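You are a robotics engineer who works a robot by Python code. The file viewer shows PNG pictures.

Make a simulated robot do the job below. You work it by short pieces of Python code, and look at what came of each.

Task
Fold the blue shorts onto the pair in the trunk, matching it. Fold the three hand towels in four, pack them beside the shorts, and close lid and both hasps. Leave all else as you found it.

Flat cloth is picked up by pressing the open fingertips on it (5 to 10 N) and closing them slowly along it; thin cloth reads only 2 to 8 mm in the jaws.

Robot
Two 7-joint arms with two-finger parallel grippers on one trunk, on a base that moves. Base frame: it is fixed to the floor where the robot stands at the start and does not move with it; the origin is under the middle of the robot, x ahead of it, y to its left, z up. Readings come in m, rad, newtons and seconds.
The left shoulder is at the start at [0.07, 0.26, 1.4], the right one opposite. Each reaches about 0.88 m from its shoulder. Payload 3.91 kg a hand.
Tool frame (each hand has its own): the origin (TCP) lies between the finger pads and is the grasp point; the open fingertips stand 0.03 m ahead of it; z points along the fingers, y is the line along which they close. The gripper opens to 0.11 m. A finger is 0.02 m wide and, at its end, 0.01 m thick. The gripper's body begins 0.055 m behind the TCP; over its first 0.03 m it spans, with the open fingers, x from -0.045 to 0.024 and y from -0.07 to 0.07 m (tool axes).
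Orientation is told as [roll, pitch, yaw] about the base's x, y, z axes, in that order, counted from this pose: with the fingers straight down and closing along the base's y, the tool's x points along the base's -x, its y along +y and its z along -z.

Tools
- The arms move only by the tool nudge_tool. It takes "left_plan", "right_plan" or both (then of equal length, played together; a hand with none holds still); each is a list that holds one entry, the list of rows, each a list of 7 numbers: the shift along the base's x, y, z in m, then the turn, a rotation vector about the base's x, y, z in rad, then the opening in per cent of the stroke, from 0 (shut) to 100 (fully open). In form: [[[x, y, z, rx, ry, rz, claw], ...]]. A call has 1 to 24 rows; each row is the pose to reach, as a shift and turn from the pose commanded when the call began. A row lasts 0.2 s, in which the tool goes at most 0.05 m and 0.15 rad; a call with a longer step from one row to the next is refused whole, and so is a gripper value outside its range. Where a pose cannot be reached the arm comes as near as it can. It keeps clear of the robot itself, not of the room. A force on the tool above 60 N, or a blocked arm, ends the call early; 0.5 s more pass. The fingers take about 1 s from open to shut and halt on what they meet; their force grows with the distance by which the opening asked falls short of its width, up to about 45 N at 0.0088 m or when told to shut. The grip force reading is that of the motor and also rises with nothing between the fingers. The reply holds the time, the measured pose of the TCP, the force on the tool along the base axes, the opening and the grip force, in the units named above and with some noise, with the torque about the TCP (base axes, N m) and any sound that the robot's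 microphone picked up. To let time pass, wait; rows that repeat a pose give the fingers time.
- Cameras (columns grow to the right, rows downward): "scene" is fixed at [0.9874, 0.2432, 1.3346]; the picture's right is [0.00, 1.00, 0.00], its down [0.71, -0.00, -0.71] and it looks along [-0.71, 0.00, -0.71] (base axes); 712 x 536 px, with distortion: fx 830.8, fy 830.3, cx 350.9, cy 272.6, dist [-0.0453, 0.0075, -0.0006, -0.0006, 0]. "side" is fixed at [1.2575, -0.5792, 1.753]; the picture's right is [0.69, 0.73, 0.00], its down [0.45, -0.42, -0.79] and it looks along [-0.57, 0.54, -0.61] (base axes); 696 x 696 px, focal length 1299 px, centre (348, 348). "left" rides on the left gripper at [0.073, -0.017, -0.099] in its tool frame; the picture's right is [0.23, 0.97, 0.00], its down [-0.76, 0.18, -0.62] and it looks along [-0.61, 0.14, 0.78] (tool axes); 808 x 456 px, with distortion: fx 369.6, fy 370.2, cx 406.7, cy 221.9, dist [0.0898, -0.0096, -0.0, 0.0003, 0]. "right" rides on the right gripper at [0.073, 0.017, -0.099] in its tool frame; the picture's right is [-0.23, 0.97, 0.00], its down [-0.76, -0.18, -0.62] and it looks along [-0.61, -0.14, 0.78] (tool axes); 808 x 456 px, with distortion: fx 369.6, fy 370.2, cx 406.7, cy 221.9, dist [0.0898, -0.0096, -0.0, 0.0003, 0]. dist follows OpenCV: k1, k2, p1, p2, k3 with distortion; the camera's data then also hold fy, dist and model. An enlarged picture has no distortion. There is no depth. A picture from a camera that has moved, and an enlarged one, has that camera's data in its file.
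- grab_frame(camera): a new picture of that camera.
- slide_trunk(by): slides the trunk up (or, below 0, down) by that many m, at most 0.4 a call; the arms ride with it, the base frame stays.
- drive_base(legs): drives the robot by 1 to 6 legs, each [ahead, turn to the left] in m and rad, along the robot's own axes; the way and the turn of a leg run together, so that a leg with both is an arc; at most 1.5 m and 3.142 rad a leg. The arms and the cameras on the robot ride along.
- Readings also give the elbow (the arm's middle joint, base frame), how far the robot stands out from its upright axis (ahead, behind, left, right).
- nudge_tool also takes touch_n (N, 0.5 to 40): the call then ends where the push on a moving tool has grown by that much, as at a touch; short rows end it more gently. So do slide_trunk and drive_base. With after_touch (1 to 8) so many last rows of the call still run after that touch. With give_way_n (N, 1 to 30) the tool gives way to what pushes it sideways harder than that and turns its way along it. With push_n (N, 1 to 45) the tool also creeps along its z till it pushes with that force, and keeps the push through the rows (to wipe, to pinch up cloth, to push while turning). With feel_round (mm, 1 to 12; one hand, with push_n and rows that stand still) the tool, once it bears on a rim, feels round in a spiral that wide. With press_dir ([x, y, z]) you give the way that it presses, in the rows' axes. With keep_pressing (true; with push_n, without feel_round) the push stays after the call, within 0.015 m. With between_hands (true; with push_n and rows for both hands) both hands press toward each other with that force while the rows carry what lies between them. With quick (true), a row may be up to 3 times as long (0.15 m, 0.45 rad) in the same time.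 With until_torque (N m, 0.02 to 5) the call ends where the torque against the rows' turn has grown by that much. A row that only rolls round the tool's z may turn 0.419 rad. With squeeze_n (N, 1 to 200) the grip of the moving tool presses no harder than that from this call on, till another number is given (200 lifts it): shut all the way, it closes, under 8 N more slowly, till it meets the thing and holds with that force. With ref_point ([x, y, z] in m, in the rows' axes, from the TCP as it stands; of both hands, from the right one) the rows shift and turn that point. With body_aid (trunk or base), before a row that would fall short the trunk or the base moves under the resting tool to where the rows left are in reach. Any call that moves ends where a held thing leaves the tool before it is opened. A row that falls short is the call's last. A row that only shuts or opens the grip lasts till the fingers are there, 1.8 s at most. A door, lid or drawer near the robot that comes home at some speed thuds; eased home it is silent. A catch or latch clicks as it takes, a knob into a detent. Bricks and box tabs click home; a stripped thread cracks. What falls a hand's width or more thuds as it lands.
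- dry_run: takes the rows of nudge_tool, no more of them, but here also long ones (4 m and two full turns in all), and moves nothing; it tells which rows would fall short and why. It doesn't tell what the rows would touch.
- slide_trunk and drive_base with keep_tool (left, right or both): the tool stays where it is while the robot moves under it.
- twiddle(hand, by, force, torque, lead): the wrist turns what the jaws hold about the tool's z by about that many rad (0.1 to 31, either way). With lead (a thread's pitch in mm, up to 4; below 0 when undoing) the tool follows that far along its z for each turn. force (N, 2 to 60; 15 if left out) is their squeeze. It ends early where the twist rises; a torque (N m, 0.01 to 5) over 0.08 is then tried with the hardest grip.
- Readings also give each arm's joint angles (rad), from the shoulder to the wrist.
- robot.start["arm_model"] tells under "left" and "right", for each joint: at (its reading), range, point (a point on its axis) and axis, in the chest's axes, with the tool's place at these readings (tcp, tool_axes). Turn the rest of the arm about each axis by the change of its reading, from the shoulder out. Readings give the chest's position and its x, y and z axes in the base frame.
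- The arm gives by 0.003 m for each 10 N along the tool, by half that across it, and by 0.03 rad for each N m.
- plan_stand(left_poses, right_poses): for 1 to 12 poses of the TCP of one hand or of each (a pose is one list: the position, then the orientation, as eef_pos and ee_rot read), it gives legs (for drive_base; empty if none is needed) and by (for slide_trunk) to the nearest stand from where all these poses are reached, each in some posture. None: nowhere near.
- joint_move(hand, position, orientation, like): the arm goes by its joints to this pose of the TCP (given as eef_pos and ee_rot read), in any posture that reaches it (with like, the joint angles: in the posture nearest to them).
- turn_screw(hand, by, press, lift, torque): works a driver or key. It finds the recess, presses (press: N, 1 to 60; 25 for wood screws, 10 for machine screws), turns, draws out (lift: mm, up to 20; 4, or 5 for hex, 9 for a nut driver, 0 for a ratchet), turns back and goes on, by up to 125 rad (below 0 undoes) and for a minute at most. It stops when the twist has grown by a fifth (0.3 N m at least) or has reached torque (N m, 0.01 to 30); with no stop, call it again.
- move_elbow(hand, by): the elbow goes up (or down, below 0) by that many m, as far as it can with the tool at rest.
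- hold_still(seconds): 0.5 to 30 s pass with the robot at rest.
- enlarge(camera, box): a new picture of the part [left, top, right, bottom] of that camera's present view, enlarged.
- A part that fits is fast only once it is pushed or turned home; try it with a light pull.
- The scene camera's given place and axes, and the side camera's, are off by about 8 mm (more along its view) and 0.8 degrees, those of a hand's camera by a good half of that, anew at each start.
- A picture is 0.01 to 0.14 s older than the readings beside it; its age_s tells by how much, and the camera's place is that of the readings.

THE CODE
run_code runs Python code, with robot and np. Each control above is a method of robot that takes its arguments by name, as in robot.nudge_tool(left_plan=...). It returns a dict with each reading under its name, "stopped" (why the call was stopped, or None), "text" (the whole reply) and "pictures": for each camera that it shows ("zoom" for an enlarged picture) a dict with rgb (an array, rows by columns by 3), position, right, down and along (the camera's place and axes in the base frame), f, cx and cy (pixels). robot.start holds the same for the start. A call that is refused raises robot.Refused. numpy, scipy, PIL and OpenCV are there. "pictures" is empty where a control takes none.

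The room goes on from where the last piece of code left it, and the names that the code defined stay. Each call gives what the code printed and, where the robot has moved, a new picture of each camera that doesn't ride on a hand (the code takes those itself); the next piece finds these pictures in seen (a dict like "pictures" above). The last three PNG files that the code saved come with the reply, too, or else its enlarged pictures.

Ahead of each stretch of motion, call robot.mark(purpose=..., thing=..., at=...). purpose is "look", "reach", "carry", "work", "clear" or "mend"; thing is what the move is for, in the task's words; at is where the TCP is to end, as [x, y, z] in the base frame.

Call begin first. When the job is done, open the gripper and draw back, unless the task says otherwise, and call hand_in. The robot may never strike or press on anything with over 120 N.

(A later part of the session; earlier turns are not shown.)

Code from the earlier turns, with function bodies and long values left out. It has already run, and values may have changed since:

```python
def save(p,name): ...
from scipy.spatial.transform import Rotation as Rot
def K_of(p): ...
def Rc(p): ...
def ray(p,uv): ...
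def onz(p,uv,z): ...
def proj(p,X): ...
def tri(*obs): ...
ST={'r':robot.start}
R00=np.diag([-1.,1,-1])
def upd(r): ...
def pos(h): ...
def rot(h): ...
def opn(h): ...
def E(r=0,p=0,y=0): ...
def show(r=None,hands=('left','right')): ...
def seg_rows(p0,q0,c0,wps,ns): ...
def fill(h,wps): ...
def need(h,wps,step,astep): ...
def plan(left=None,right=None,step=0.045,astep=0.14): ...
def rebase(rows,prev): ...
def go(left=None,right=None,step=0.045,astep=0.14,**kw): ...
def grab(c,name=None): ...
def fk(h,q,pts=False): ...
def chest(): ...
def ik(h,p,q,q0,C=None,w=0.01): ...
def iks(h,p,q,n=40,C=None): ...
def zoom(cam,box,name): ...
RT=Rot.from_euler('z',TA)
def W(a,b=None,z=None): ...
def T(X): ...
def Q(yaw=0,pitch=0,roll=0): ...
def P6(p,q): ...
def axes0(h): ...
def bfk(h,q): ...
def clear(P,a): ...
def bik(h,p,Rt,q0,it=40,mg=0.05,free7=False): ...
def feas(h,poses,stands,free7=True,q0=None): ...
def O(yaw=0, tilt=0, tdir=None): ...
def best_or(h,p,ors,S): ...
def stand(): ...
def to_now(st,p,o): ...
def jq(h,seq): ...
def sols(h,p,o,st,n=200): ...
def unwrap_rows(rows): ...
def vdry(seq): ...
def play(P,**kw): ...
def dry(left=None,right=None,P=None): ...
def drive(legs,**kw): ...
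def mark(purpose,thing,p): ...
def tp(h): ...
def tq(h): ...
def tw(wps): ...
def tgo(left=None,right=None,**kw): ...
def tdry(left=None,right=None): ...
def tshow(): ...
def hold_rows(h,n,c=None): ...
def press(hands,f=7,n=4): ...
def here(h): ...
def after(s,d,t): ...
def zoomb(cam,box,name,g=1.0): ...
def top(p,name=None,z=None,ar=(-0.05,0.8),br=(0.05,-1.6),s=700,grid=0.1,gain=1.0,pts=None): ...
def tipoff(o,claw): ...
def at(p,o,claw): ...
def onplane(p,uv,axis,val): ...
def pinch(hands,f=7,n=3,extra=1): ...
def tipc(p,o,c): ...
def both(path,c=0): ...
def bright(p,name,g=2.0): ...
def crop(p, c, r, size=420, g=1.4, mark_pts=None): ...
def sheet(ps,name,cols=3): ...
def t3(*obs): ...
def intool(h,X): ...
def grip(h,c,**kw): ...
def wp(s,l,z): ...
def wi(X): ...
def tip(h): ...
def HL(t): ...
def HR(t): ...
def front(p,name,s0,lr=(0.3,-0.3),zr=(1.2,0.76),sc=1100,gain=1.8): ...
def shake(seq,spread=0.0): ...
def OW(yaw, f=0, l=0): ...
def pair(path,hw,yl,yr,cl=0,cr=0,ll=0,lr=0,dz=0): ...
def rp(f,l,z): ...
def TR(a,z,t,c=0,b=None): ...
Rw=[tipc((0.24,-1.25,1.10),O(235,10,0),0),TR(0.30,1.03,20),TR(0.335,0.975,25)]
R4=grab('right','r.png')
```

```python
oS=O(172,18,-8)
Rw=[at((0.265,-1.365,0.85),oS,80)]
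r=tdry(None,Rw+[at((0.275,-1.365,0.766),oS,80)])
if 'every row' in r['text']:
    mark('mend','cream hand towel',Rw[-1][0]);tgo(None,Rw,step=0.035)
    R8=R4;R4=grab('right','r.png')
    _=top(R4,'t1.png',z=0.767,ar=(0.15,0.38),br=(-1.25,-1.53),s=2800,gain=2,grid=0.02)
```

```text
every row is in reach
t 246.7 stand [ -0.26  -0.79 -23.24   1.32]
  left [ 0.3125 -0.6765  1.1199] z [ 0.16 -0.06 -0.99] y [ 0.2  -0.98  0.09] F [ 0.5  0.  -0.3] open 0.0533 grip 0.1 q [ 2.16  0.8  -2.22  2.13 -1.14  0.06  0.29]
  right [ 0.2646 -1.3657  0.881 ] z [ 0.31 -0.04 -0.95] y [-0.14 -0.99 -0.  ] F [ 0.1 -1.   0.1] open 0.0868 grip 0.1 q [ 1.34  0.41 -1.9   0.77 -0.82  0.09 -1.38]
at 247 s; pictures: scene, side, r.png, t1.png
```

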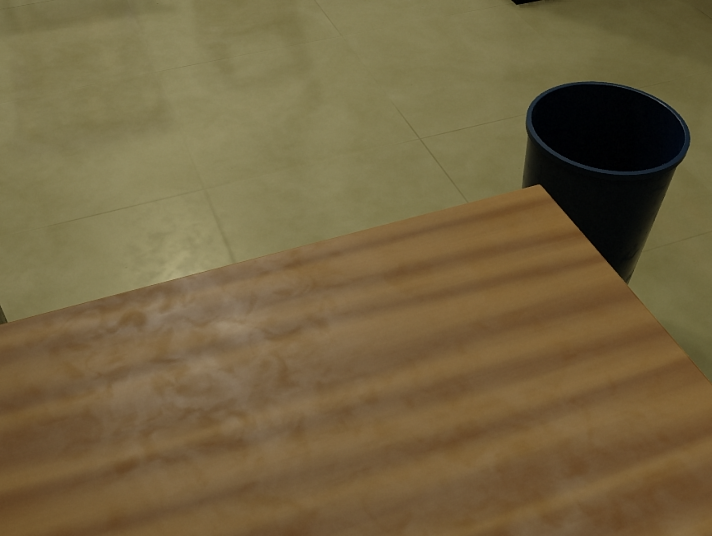

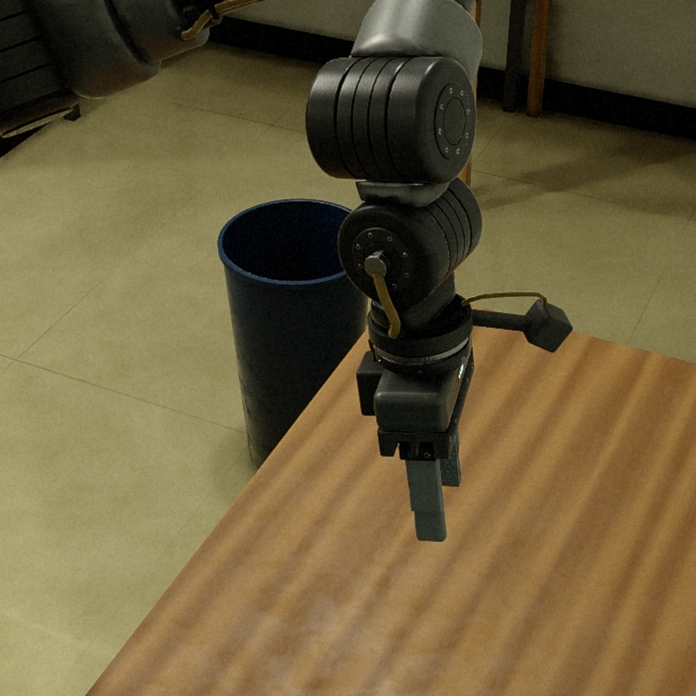

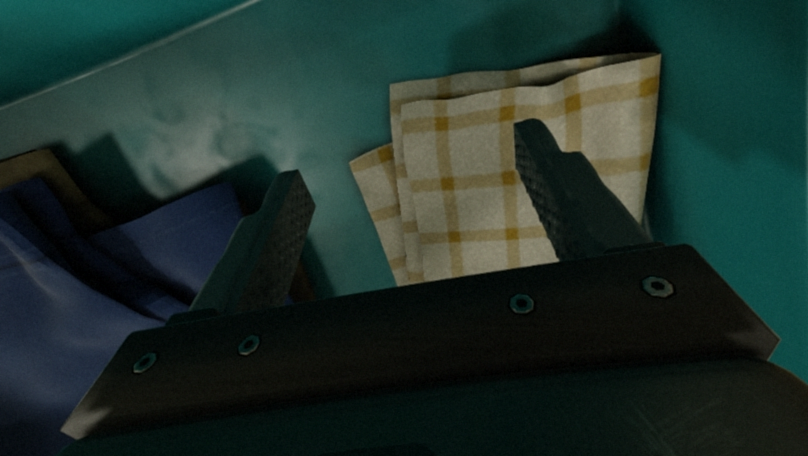

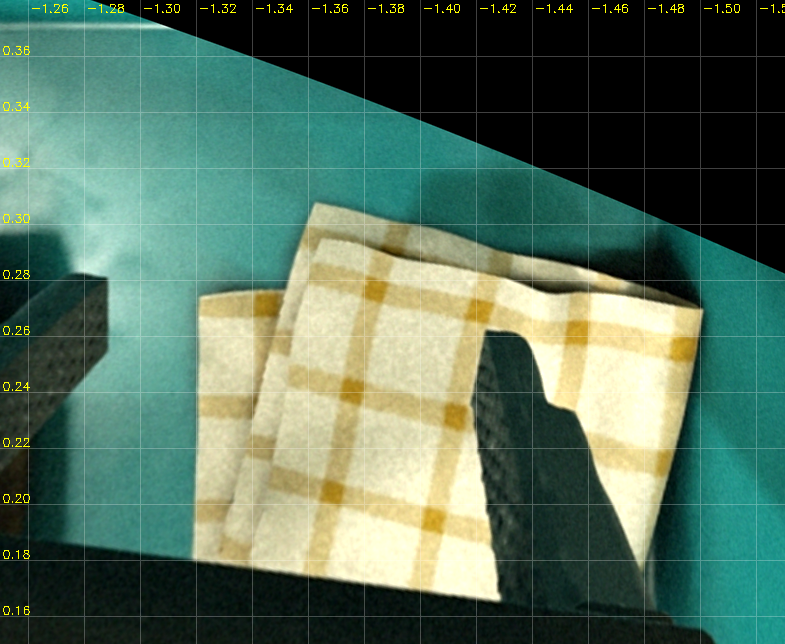

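```python
oS=O(168,18,-13.5)
tg=at((0.278,-1.346,0.769),oS,53)
mark('mend','cream hand towel',tg[0])
tgo(None,[at((0.277,-1.347,0.80),oS,53),tg],step=0.025)
r=press(['right'],3,4)
R4=grab('right','z1.png')
```

```text
t 248.3 stand [ -0.259  -0.79  -23.234   1.32 ]
  left [ 0.3128 -0.6764  1.1197] z [ 0.16 -0.06 -0.99] y [ 0.2  -0.98  0.09] F [ 0.4 -0.5  0. ] open 0.0533 grip 0.0 q [ 2.16  0.8  -2.22  2.13 -1.14  0.06  0.29]
  right [ 0.2787 -1.3451  0.8013] z [ 0.3  -0.07 -0.95] y [-0.21 -0.98  0.01] F [ 0.  -1.   0.4] open 0.0594 grip 0.0 q [ 1.16  0.12 -2.18  0.23 -0.62  0.38 -1.23]
clock: 249.4

t 249.4 stand [ -0.259  -0.789 -23.234   1.32 ]
  left [ 0.3127 -0.6759  1.1197] z [ 0.16 -0.07 -0.99] y [ 0.2  -0.97  0.1 ] F [ 0.4 -0.1 -0.2] open 0.0533 grip 0.0 q [ 2.16  0.8  -2.22  2.13 -1.14  0.06  0.29]
  right [ 0.2793 -1.3454  0.7996] z [ 0.3  -0.08 -0.95] y [-0.21 -0.98  0.01] F [-0.  -0.6  2.4] open 0.0594 grip 0.0 q [ 1.16  0.11 -2.25  0.22 -0.58  0.42 -1.17]
at 249 s; pictures: scene, side, z1.png
```

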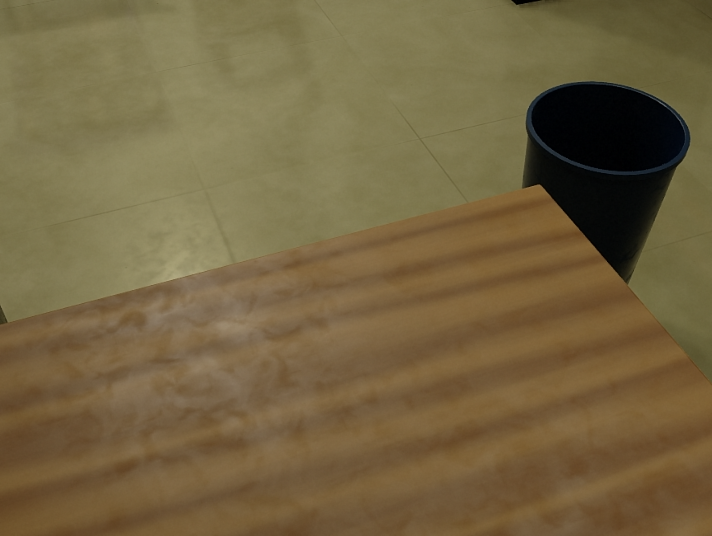

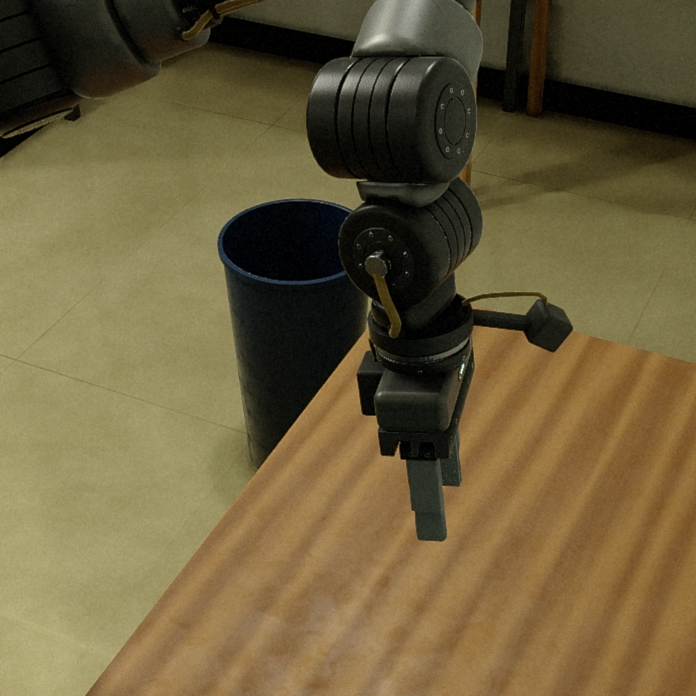

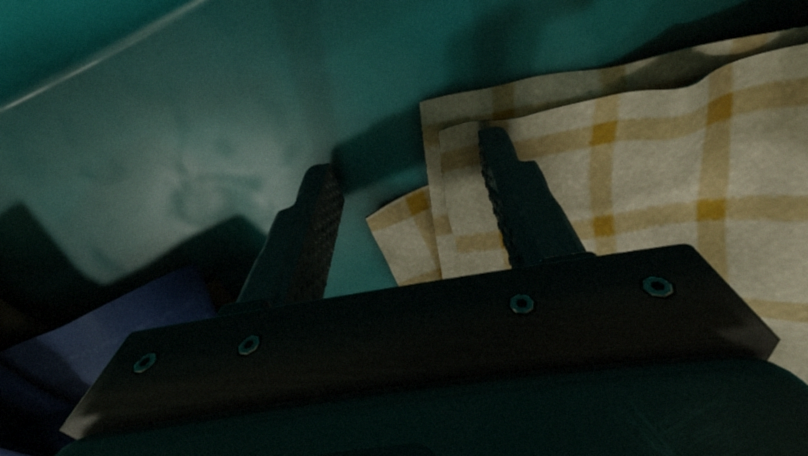

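```python
def fingers(h):
    M=tq(h).as_matrix()@R00;g=opn(h)/2
    return [tp(h)+M@np.array([x,s*(g+y),0.03]) for x in(-.01,.01) for s in(-1,1) for y in(0,.009)]
_=top(R4,'t1.png',z=0.7675,ar=(0.22,0.34),br=(-1.28,-1.46),s=4500,gain=2.4,grid=0.02,pts=fingers('right'))
```

```text
at 249 s; pictures: t1.png
```

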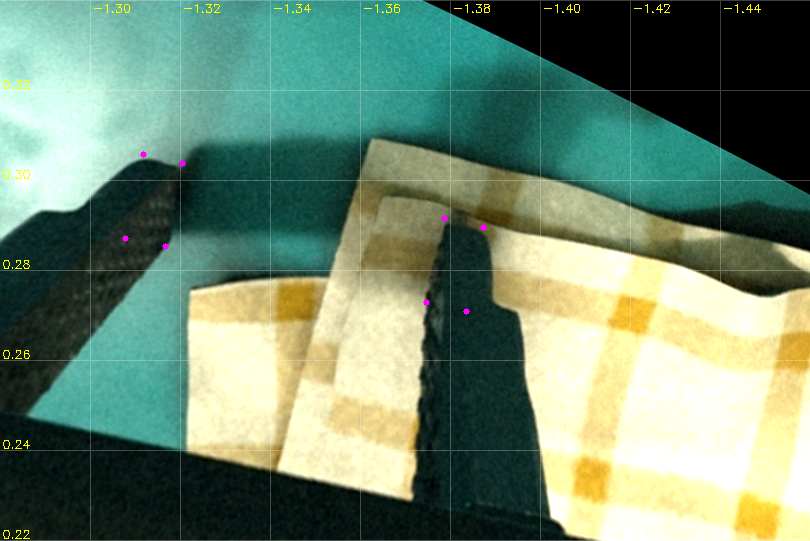

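```python
oS=O(193,25,12)
Rw=[(tp('right')+[0,0,0.006],None,53),at((0.2785,-1.347,0.774),oS,53),at((0.2785,-1.347,0.769),oS,53)]
r=tdry(None,Rw)
if 'every row' in r['text']:
    tgo(None,Rw,step=0.02)
    r=press(['right'],3,3)
    print(np.array(fingers('right')).round(4))
    y=(tq('right').as_matrix()@R00)[:,1];p=tp('right')
    R4=grab('right');_=top(R4,'t1.png',z=0.7675,ar=(0.22,0.34),br=(-1.28,-1.46),s=4500,gain=2.4,grid=0.02,pts=fingers('right'))
```

```text
every row is in reach
t 251.6 stand [ -0.259  -0.789 -23.234   1.321]
  left [ 0.313  -0.676   1.1196] z [ 0.16 -0.06 -0.99] y [ 0.2  -0.98  0.09] F [ 0.4 -0.1 -0.3] open 0.0533 grip 0.1 q [ 2.15  0.8  -2.22  2.13 -1.14  0.06  0.29]
  right [ 0.2739 -1.3472  0.7993] z [ 0.42  0.09 -0.9 ] y [ 0.23 -0.97  0.01] F [ 0.1 -1.   1.4] open 0.0598 grip 0.5 q [ 1.16  0.28 -2.07  0.45 -0.46  0.4  -1.66]
clock: 252.5

t 252.5 stand [ -0.259  -0.789 -23.229   1.321]
  left [ 0.3127 -0.6759  1.1197] z [ 0.16 -0.06 -0.99] y [ 0.2  -0.98  0.09] F [ 0.3 -0.2 -0.2] open 0.0533 grip 0.0 q [ 2.15  0.8  -2.22  2.13 -1.14  0.06  0.29]
  right [ 0.2741 -1.3479  0.7989] z [ 0.42  0.09 -0.9 ] y [ 0.23 -0.97  0.01] F [-0.8 -0.3  3.3] open 0.0594 grip 0.1 q [ 1.16  0.28 -2.07  0.43 -0.45  0.41 -1.66]
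[[ 0.2711 -1.3184  0.7673]
 [ 0.269  -1.3096  0.7673]
 [ 0.2845 -1.3762  0.7677]
 [ 0.2865 -1.385   0.7677]
 [ 0.2887 -1.3142  0.7758]
 [ 0.2867 -1.3055  0.7758]
 [ 0.3021 -1.3721  0.7762]
 [ 0.3041 -1.3809  0.7763]]
at 252 s; pictures: scene, side, t1.png
```

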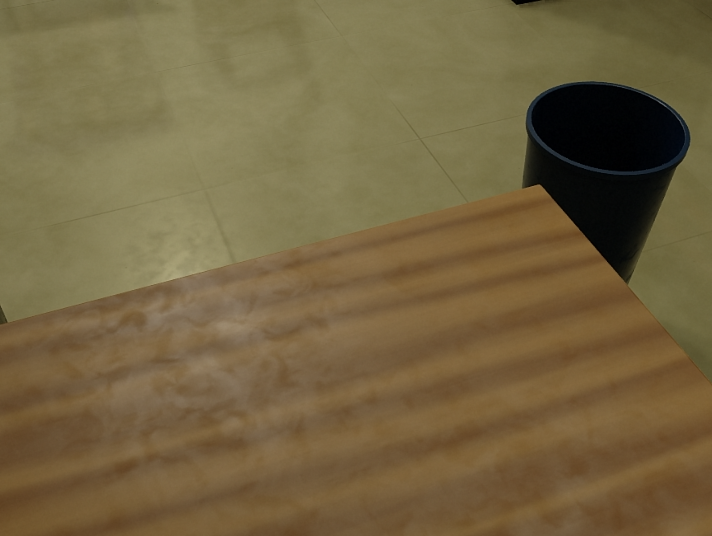

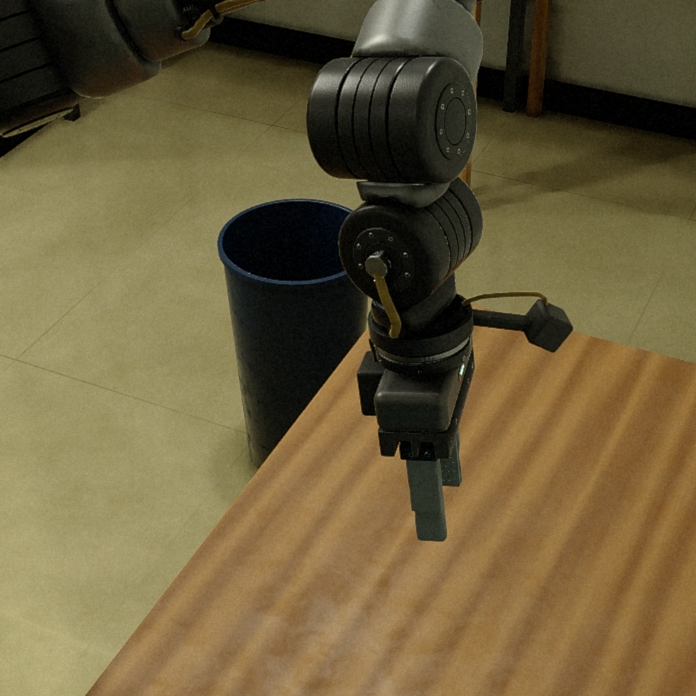

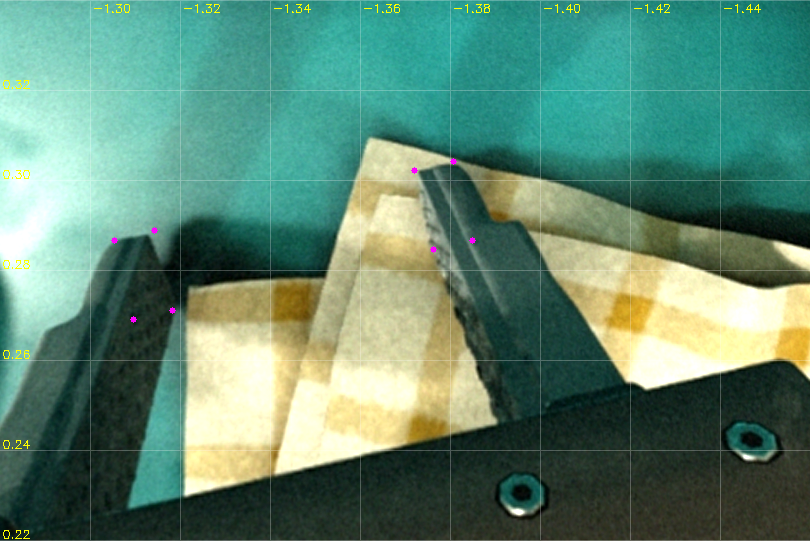

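```python
p=tp('right')
tgo(None,[(p+np.array([-0.001,0.016,-0.0003])*k/3,None,53-10*k) for k in (1,2,3)]+[(None,None,23)],step=0.01)
R4=grab('right','z1.png')
p=tp('right')
mark('clear','cream hand towel',(0.2,-1.36,0.95))
tgo(None,[(p+[0,0,0.02],None,23),(p+[-0.02,-0.01,0.08],None,40),((0.22,-1.37,0.95),O(195,22,5),70)],step=0.035)
R4=grab('right','r.png')
_=top(R4,'t1.png',z=0.769,ar=(0.03,0.42),br=(-1.15,-1.55),s=1700,gain=2,grid=0.05)
```

```text
t 253.5 stand [ -0.259  -0.789 -23.234   1.321]
  left [ 0.3127 -0.6759  1.1196] z [ 0.16 -0.07 -0.99] y [ 0.2  -0.97  0.1 ] F [ 0.2 -0.3 -0.4] open 0.0533 grip 0.1 q [ 2.15  0.8  -2.22  2.13 -1.14  0.06  0.29]
  right [ 0.2731 -1.3322  0.7989] z [ 0.41  0.09 -0.91] y [ 0.22 -0.98  0.01] F [-0.4 -1.9  3.9] open 0.0248 grip 0.3 q [ 1.18  0.31 -2.04  0.56 -0.48  0.3  -1.66]
t 255.2 stand [ -0.259  -0.79  -23.234   1.321]
  left [ 0.3129 -0.6761  1.1196] z [ 0.16 -0.06 -0.99] y [ 0.2  -0.98  0.09] F [ 0.7 -0.3  0.2] open 0.0533 grip 0.1 q [ 2.15  0.8  -2.22  2.13 -1.14  0.06  0.29]
  right [ 0.2192 -1.37    0.9492] z [ 0.38  0.04 -0.92] y [ 0.25 -0.97  0.06] F [-0.  -0.9 -0.2] open 0.077 grip 0.0 q [ 1.52  0.68 -1.99  1.25 -0.74  0.05 -1.61]
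at 255 s; pictures: scene, side, z1.png, r.png, t1.png
```

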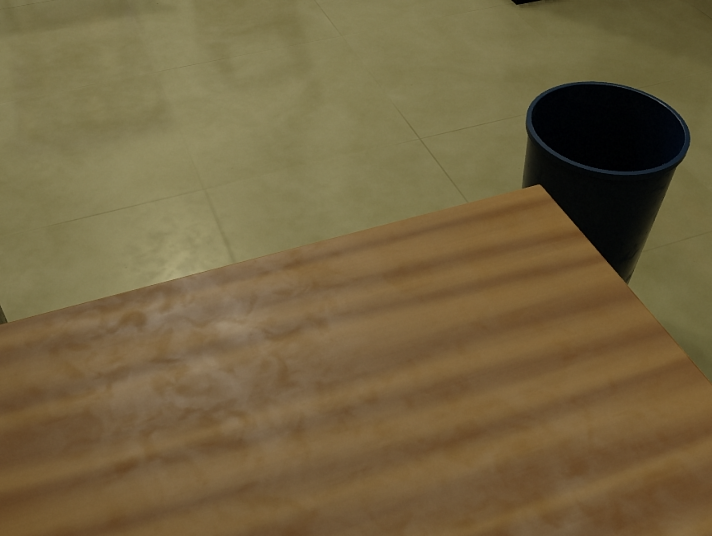

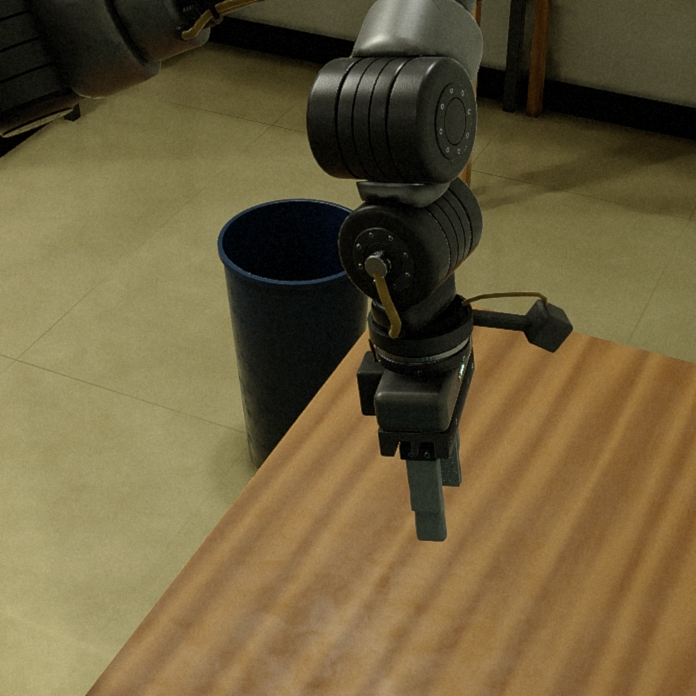

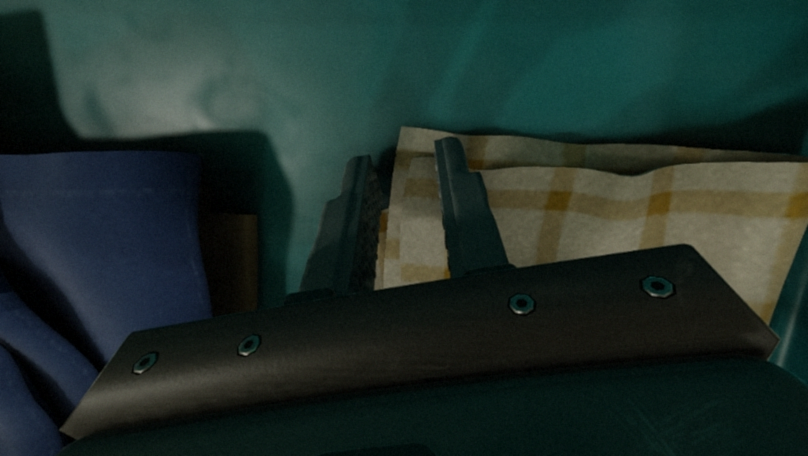

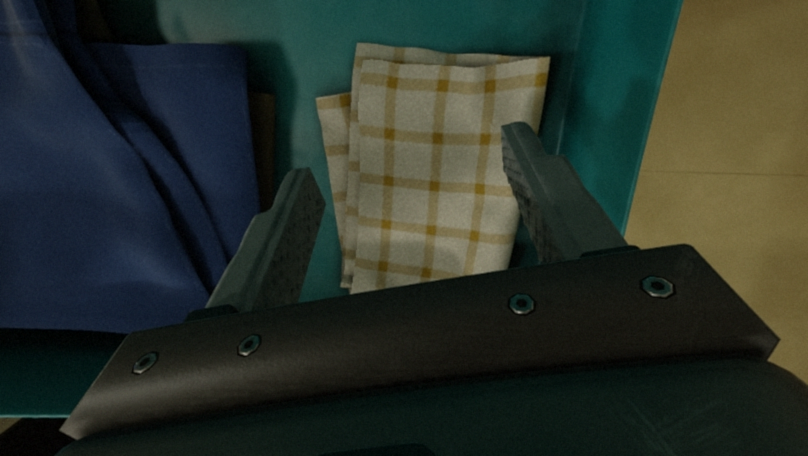

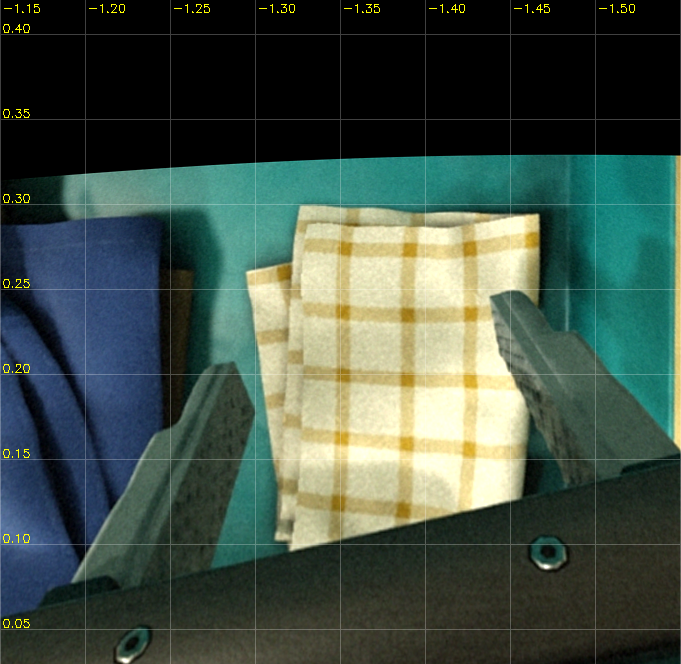

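```python
oS=O(204,25,24)
Rw=[at((0.262,-1.333,0.81),oS,61),at((0.265,-1.331,0.769),oS,61)]
r=tdry(None,Rw)
if 'every row' in r['text']:
    mark('mend','cream hand towel',Rw[-1][0]);tgo(None,Rw,step=0.03)
    r=press(['right'],4,3)
    print(np.array(fingers('right')).round(4)[:4])
    R4=grab('right');_=top(R4,'t1.png',z=0.7675,ar=(0.21,0.33),br=(-1.26,-1.44),s=4500,gain=2.4,grid=0.02,pts=fingers('right'))
```

```text
every row is in reach
t 257.9 stand [ -0.259  -0.79  -23.234   1.321]
  left [ 0.3129 -0.6762  1.1196] z [ 0.16 -0.06 -0.99] y [ 0.2  -0.98  0.09] F [ 0.5 -0.4  0. ] open 0.0533 grip 0.0 q [ 2.15  0.8  -2.22  2.13 -1.14  0.06  0.29]
  right [ 0.2622 -1.3323  0.801 ] z [ 0.39  0.17 -0.91] y [ 0.41 -0.91  0.  ] F [-0.3 -0.8  0.1] open 0.0659 grip 0.2 q [ 1.18  0.33 -2.06  0.54 -0.48  0.43 -1.83]
clock: 259.1

t 259.1 stand [ -0.26   -0.789 -23.24    1.321]
  left [ 0.3125 -0.6759  1.1198] z [ 0.16 -0.07 -0.99] y [ 0.2  -0.97  0.1 ] F [ 0.5 -0.3  0.2] open 0.0533 grip 0.0 q [ 2.15  0.8  -2.22  2.13 -1.14  0.06  0.29]
  right [ 0.263  -1.3326  0.7986] z [ 0.39  0.16 -0.91] y [ 0.4  -0.91  0.01] F [-1.3 -0.6  4.3] open 0.0659 grip 0.0 q [ 1.18  0.31 -2.07  0.51 -0.47  0.44 -1.83]
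[[ 0.253  -1.3012  0.767 ]
 [ 0.2494 -1.293   0.7669]
 [ 0.2797 -1.3615  0.7674]
 [ 0.2833 -1.3697  0.7674]]
at 259 s; pictures: scene, side, t1.png
```

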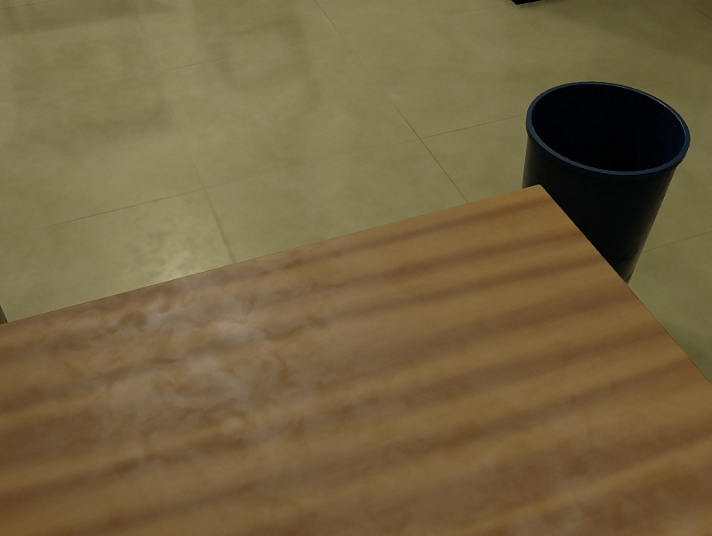

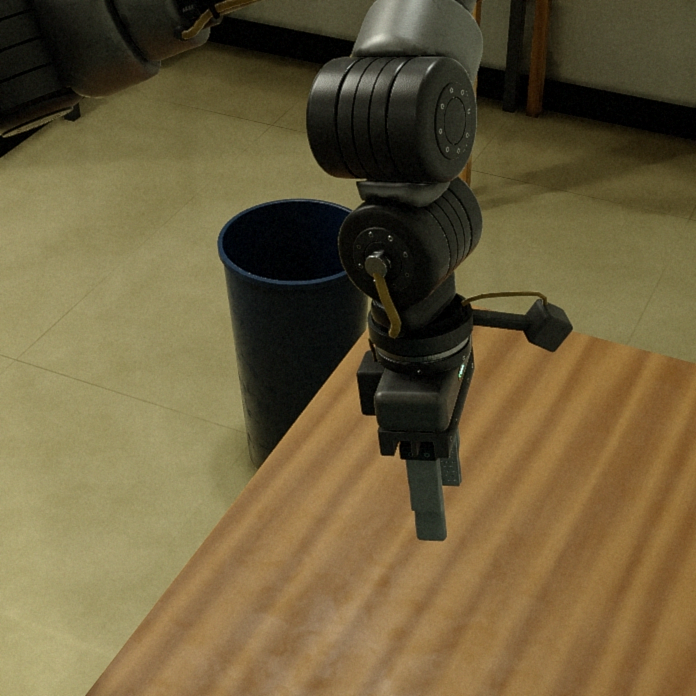

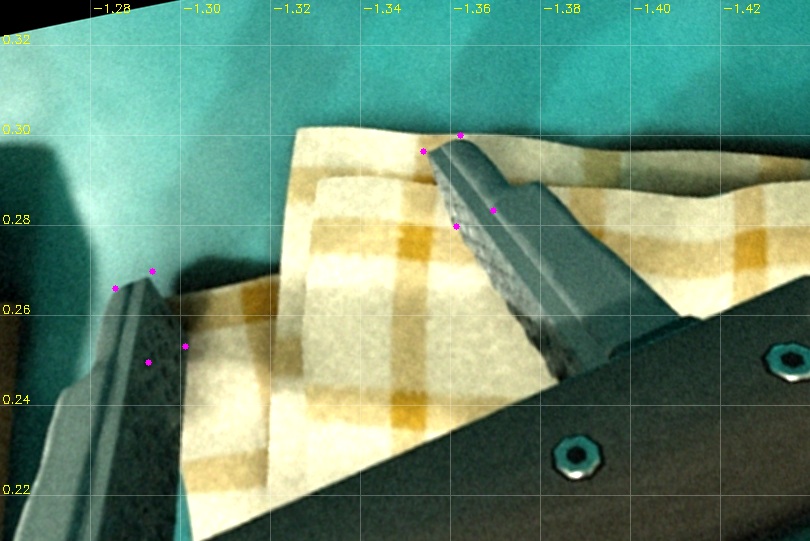

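```python
p=tp('right');y=np.array([0.4,-0.91,0])
tgo(None,[(p+(y*0.009+[0,0,-0.0003])*k/3,None,61-8*k) for k in (1,2,3)]+[(None,None,37)],step=0.01)
R4=grab('right','z1.png')
p=tp('right')
mark('clear','cream hand towel',(0.2,-1.36,0.95))
tgo(None,[(p+[0,0,0.02],None,37),(p+[-0.02,-0.01,0.08],None,40),((0.2,-1.37,0.95),O(195,20,5),70)],step=0.035)
R4=grab('right','r.png')
_=top(R4,'t1.png',z=0.769,ar=(0.03,0.42),br=(-1.15,-1.55),s=1700,gain=2,grid=0.05)
```

```text
t 260.1 stand [ -0.26   -0.789 -23.229   1.321]
  left [ 0.3127 -0.6752  1.1197] z [ 0.16 -0.07 -0.99] y [ 0.2  -0.97  0.1 ] F [ 0.7 -0.2 -0.1] open 0.0533 grip 0.0 q [ 2.15  0.8  -2.22  2.13 -1.14  0.06  0.29]
  right [ 0.2666 -1.3396  0.7988] z [ 0.38  0.17 -0.91] y [ 0.4  -0.91 -0.  ] F [-0.1  0.3  4.2] open 0.04 grip 0.0 q [ 1.15  0.26 -2.12  0.36 -0.45  0.56 -1.81]
t 261.9 stand [ -0.259  -0.79  -23.234   1.321]
  left [ 0.3134 -0.6764  1.1194] z [ 0.16 -0.06 -0.99] y [ 0.2  -0.98  0.09] F [ 0.5 -0.6 -0.1] open 0.0533 grip 0.2 q [ 2.15  0.8  -2.22  2.13 -1.14  0.06  0.29]
  right [ 0.2002 -1.3708  0.9472] z [ 0.34  0.03 -0.94] y [ 0.25 -0.97  0.06] F [ 0.2 -0.7  0. ] open 0.077 grip 0.0 q [ 1.51  0.71 -1.95  1.3  -0.81  0.02 -1.61]
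at 262 s; pictures: scene, side, z1.png, r.png, t1.png
```

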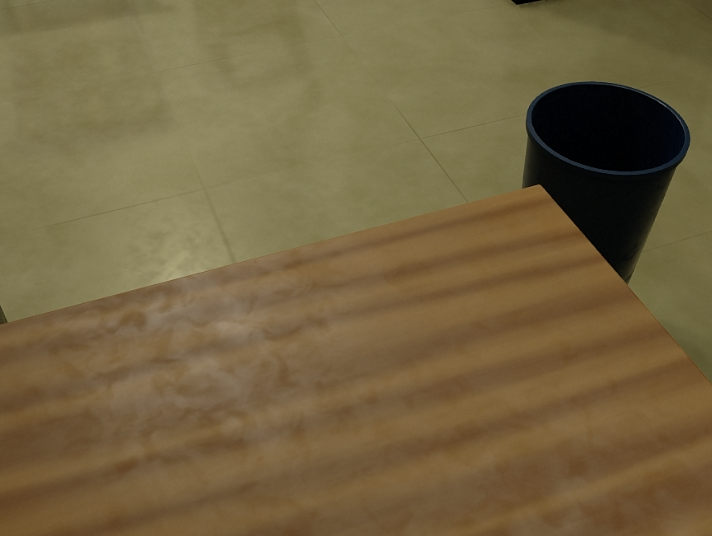

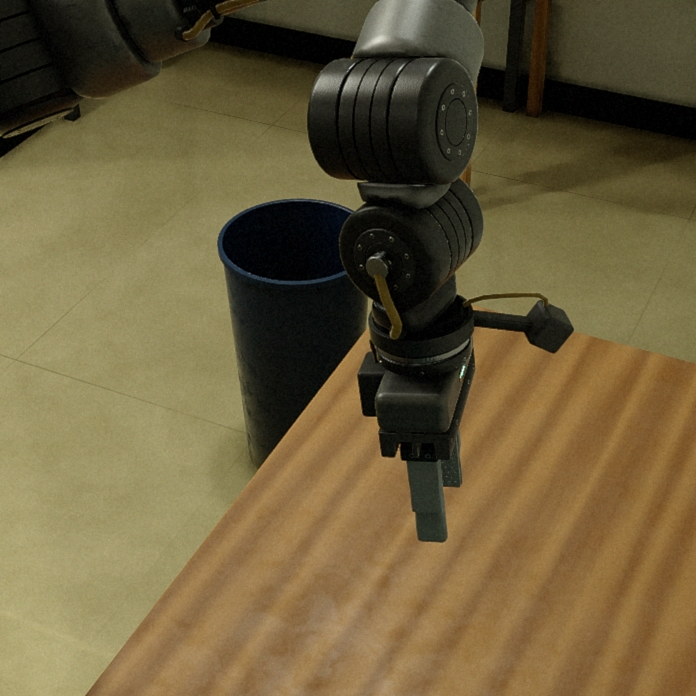

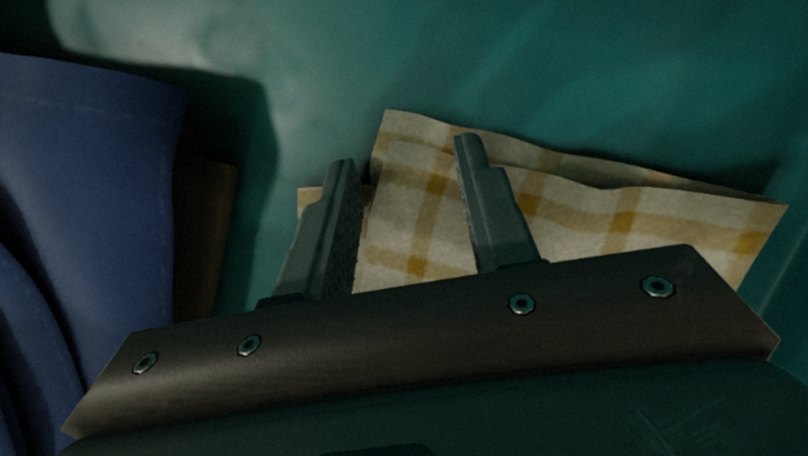

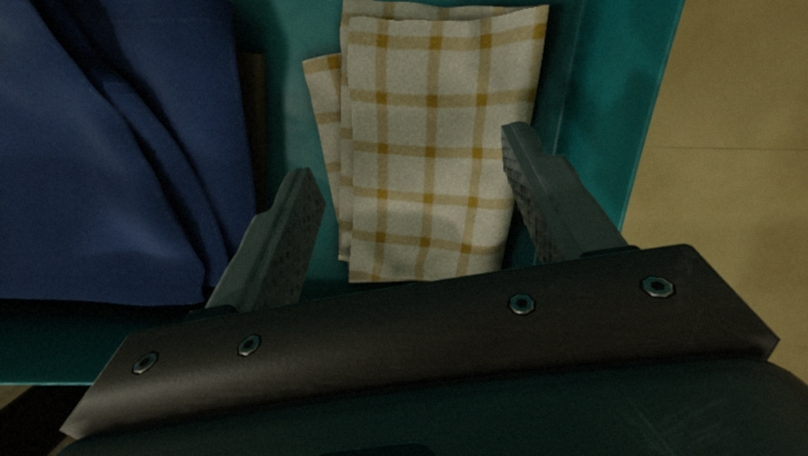

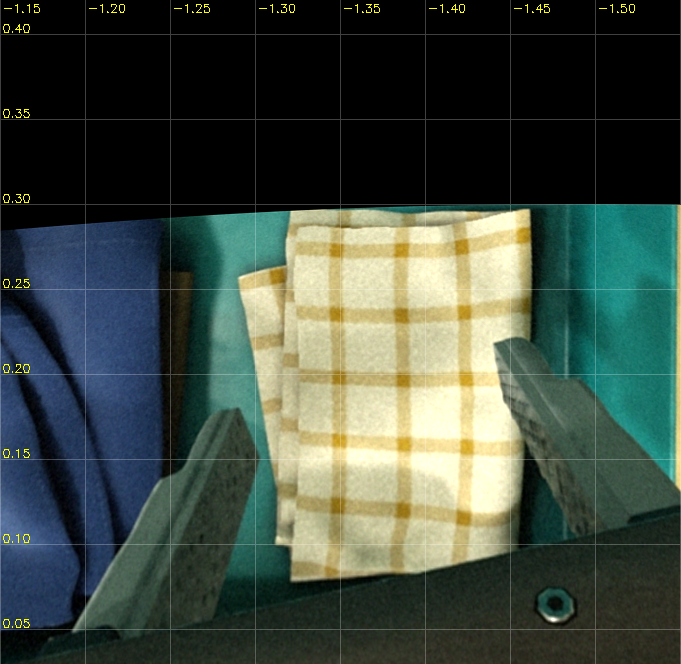

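```python
oS=Rot.from_rotvec(-np.radians(1.0)*np.array([np.cos(np.radians(24)),np.sin(np.radians(24)),0]))*O(204,25,24)
print((oS.as_matrix()@R00)[:,1])
def tipm(p,o,claw):
    M=o.as_matrix()@R00;c=M@np.array([-0.01*np.sign(M[2,0]),0,0.03]);return (np.array(p)-c,o,claw)
Rw=[tipm((0.258,-1.331,0.81),oS,60),tipm((0.2645,-1.328,0.771),oS,60)]
mark('mend','cream hand towel',Rw[-1][0]);tgo(None,Rw,step=0.03)
def tqT(h): return RT.inv().apply(ST['r'][h+'_ft_torque'])
t0=tqT('right')
r=press(['right'],9,4)
ax=np.array([np.cos(np.radians(24)),np.sin(np.radians(24)),0])
print('left minus right finger, N',(tqT('right')-t0)@ax/0.037, t0,tqT('right'))
print(np.array(fingers('right')).round(4)[:4])
R4=grab('right');_=top(R4,'t1.png',z=0.7675,ar=(0.21,0.33),br=(-1.26,-1.44),s=4500,gain=2.4,grid=0.02,pts=fingers('right'))
```

```text
[ 0.4067 -0.9134  0.0175]
t 263.9 stand [ -0.259  -0.79  -23.234   1.321]
  left [ 0.3127 -0.6763  1.1198] z [ 0.16 -0.06 -0.99] y [ 0.2  -0.98  0.09] F [ 0.6 -0.2 -0.2] open 0.0533 grip 0.0 q [ 2.15  0.8  -2.22  2.13 -1.14  0.06  0.29]
  right [ 0.2593 -1.3285  0.8029] z [ 0.39  0.16 -0.91] y [ 0.41 -0.91  0.02] F [-0.1 -0.9 -0.3] open 0.0652 grip 0.0 q [ 1.19  0.36 -2.    0.63 -0.5   0.34 -1.87]
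clock: 264.9

t 264.9 stand [ -0.26   -0.788 -23.24    1.321]
  left [ 0.312  -0.6751  1.12  ] z [ 0.16 -0.07 -0.99] y [ 0.2  -0.97  0.1 ] F [ 0.8 -0.2  0. ] open 0.0533 grip 0.0 q [ 2.15  0.8  -2.22  2.13 -1.13  0.06  0.29]
  right [ 0.2611 -1.3292  0.7975] z [ 0.4   0.15 -0.9 ] y [ 0.41 -0.91  0.02] F [-2.3 -0.4  9.7] open 0.0648 grip 0.0 q [ 1.17  0.34 -2.01  0.56 -0.48  0.37 -1.87]
left minus right finger, N -3.055072032122993 [ 0.1098 -0.0211  0.04  ] [-0.0051 -0.0409  0.01  ]
[[ 0.2517 -1.2987  0.7654]
 [ 0.2481 -1.2905  0.7651]
 [ 0.278  -1.3579  0.7669]
 [ 0.2817 -1.3661  0.7671]]
at 265 s; pictures: scene, side, t1.png
```

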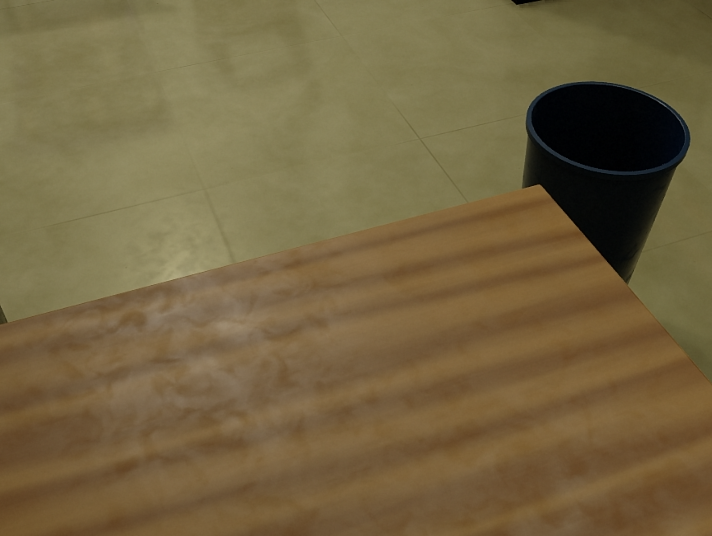

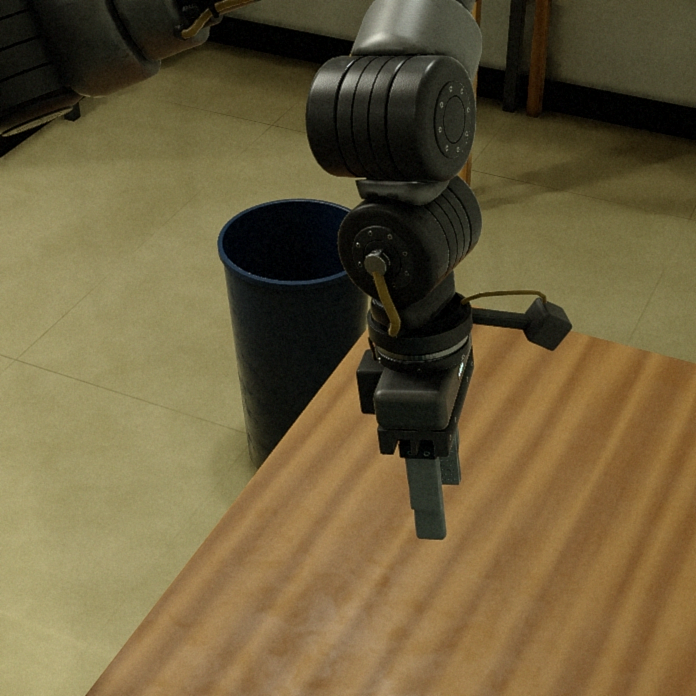

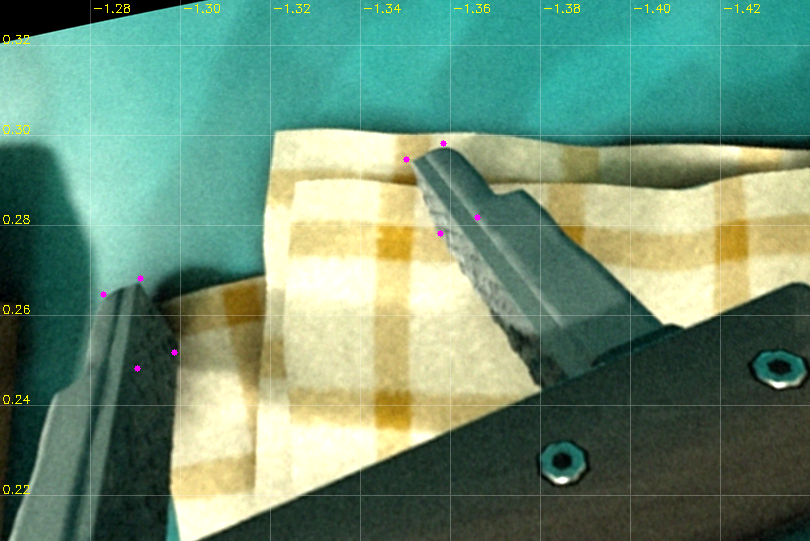

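```python
tshow()
```

```text
t 264.9 stand [ -0.26   -0.788 -23.24    1.321]
  left [ 0.312  -0.6751  1.12  ] z [ 0.16 -0.07 -0.99] y [ 0.2  -0.97  0.1 ] F [ 0.8 -0.2  0. ] open 0.0533 grip 0.0 q [ 2.15  0.8  -2.22  2.13 -1.13  0.06  0.29]
  right [ 0.2611 -1.3292  0.7975] z [ 0.4   0.15 -0.9 ] y [ 0.41 -0.91  0.02] F [-2.3 -0.4  9.7] open 0.0648 grip 0.0 q [ 1.17  0.34 -2.01  0.56 -0.48  0.37 -1.87]
at 265 s; pictures: none, as the robot has not moved
```

```python
R8=grab('right','r.png');S=grab('side','s.png')
top(R8,'t.png',z=0.775,ar=(0.04,0.40),br=(-1.2,-1.52),s=2000,grid=0.05,gain=1.3,pts=fingers('right'))
```

```text
at 265 s; pictures: r.png, s.png, t.png
```

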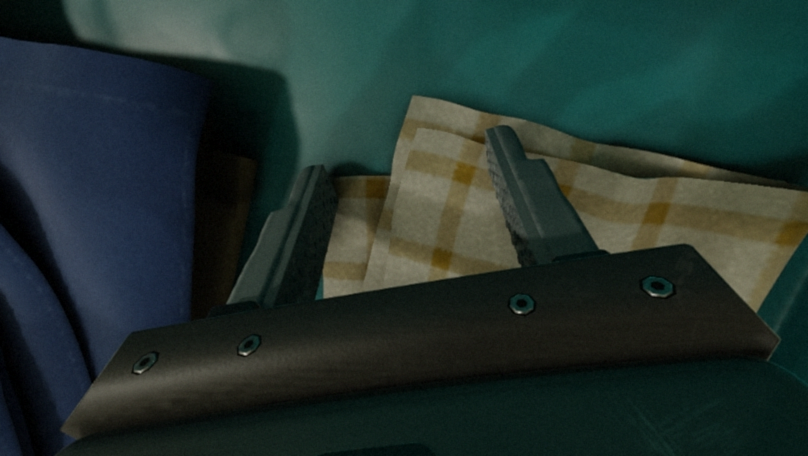

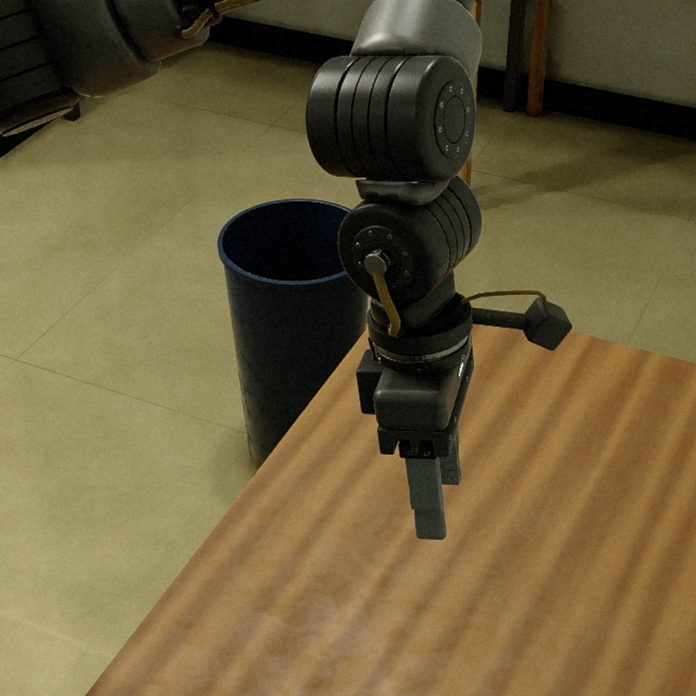

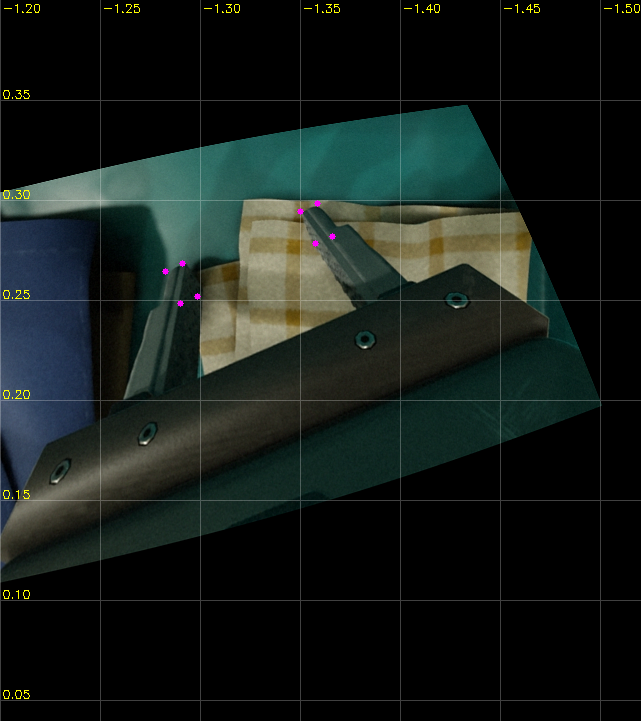

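```python
p0=tp('right');o0=tq('right')
mark('work','cream towel',p0+np.array([0.0036,-0.008,0]))
d=RT.apply(np.array([0.4,-0.91,0])*0.009)
rows=[list(d*(i+1)/3+np.array([0,0,-0.0003]))+[0,0,0,60-23*(i+1)/3] for i in range(3)]
rows.append(rows[-1])
r=play({'right':rows});tshow()
Ra=grab('right')
p1=tp('right')
mark('clear','cream towel',(p1[0]-0.01,p1[1],0.95))
tgo(right=[(p1+np.array([0,0,0.03]),o0,37),(np.array([0.2,-1.35,0.97]),O(270,10,0),37)])
Rb=grab('right','r.png')
top(Rb,'t.png',z=0.775,ar=(0.04,0.40),br=(-1.2,-1.52),s=2000,grid=0.05,gain=1.3)
save(Ra,'ra.png')
```

```text
t 266.2 stand [ -0.26   -0.788 -23.223   1.321]
  left [ 0.3123 -0.6749  1.1199] z [ 0.16 -0.07 -0.99] y [ 0.2  -0.97  0.1 ] F [ 0.5 -0.1 -0.2] open 0.0533 grip 0.0 q [ 2.15  0.8  -2.22  2.13 -1.14  0.06  0.29]
  right [ 0.2655 -1.3371  0.7975] z [ 0.4   0.16 -0.9 ] y [ 0.41 -0.91  0.02] F [-1.3  0.1 10.3] open 0.04 grip 0.0 q [ 1.16  0.29 -2.04  0.45 -0.48  0.46 -1.87]
t 268.7 stand [ -0.259  -0.79  -23.234   1.319]
  left [ 0.3127 -0.6763  1.1198] z [ 0.16 -0.06 -0.99] y [ 0.2  -0.98  0.09] F [ 0.6 -0.4 -0.2] open 0.0533 grip 0.1 q [ 2.16  0.8  -2.22  2.13 -1.14  0.07  0.29]
  right [ 0.198  -1.3502  0.9653] z [ 0.17 -0.01 -0.99] y [0.99 0.   0.17] F [-0.1 -0.7  0.1] open 0.04 grip 0.0 q [ 1.72  0.52 -2.34  1.3  -0.77  0.22 -2.68]
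at 269 s; pictures: scene, side, r.png, t.png, ra.png
```

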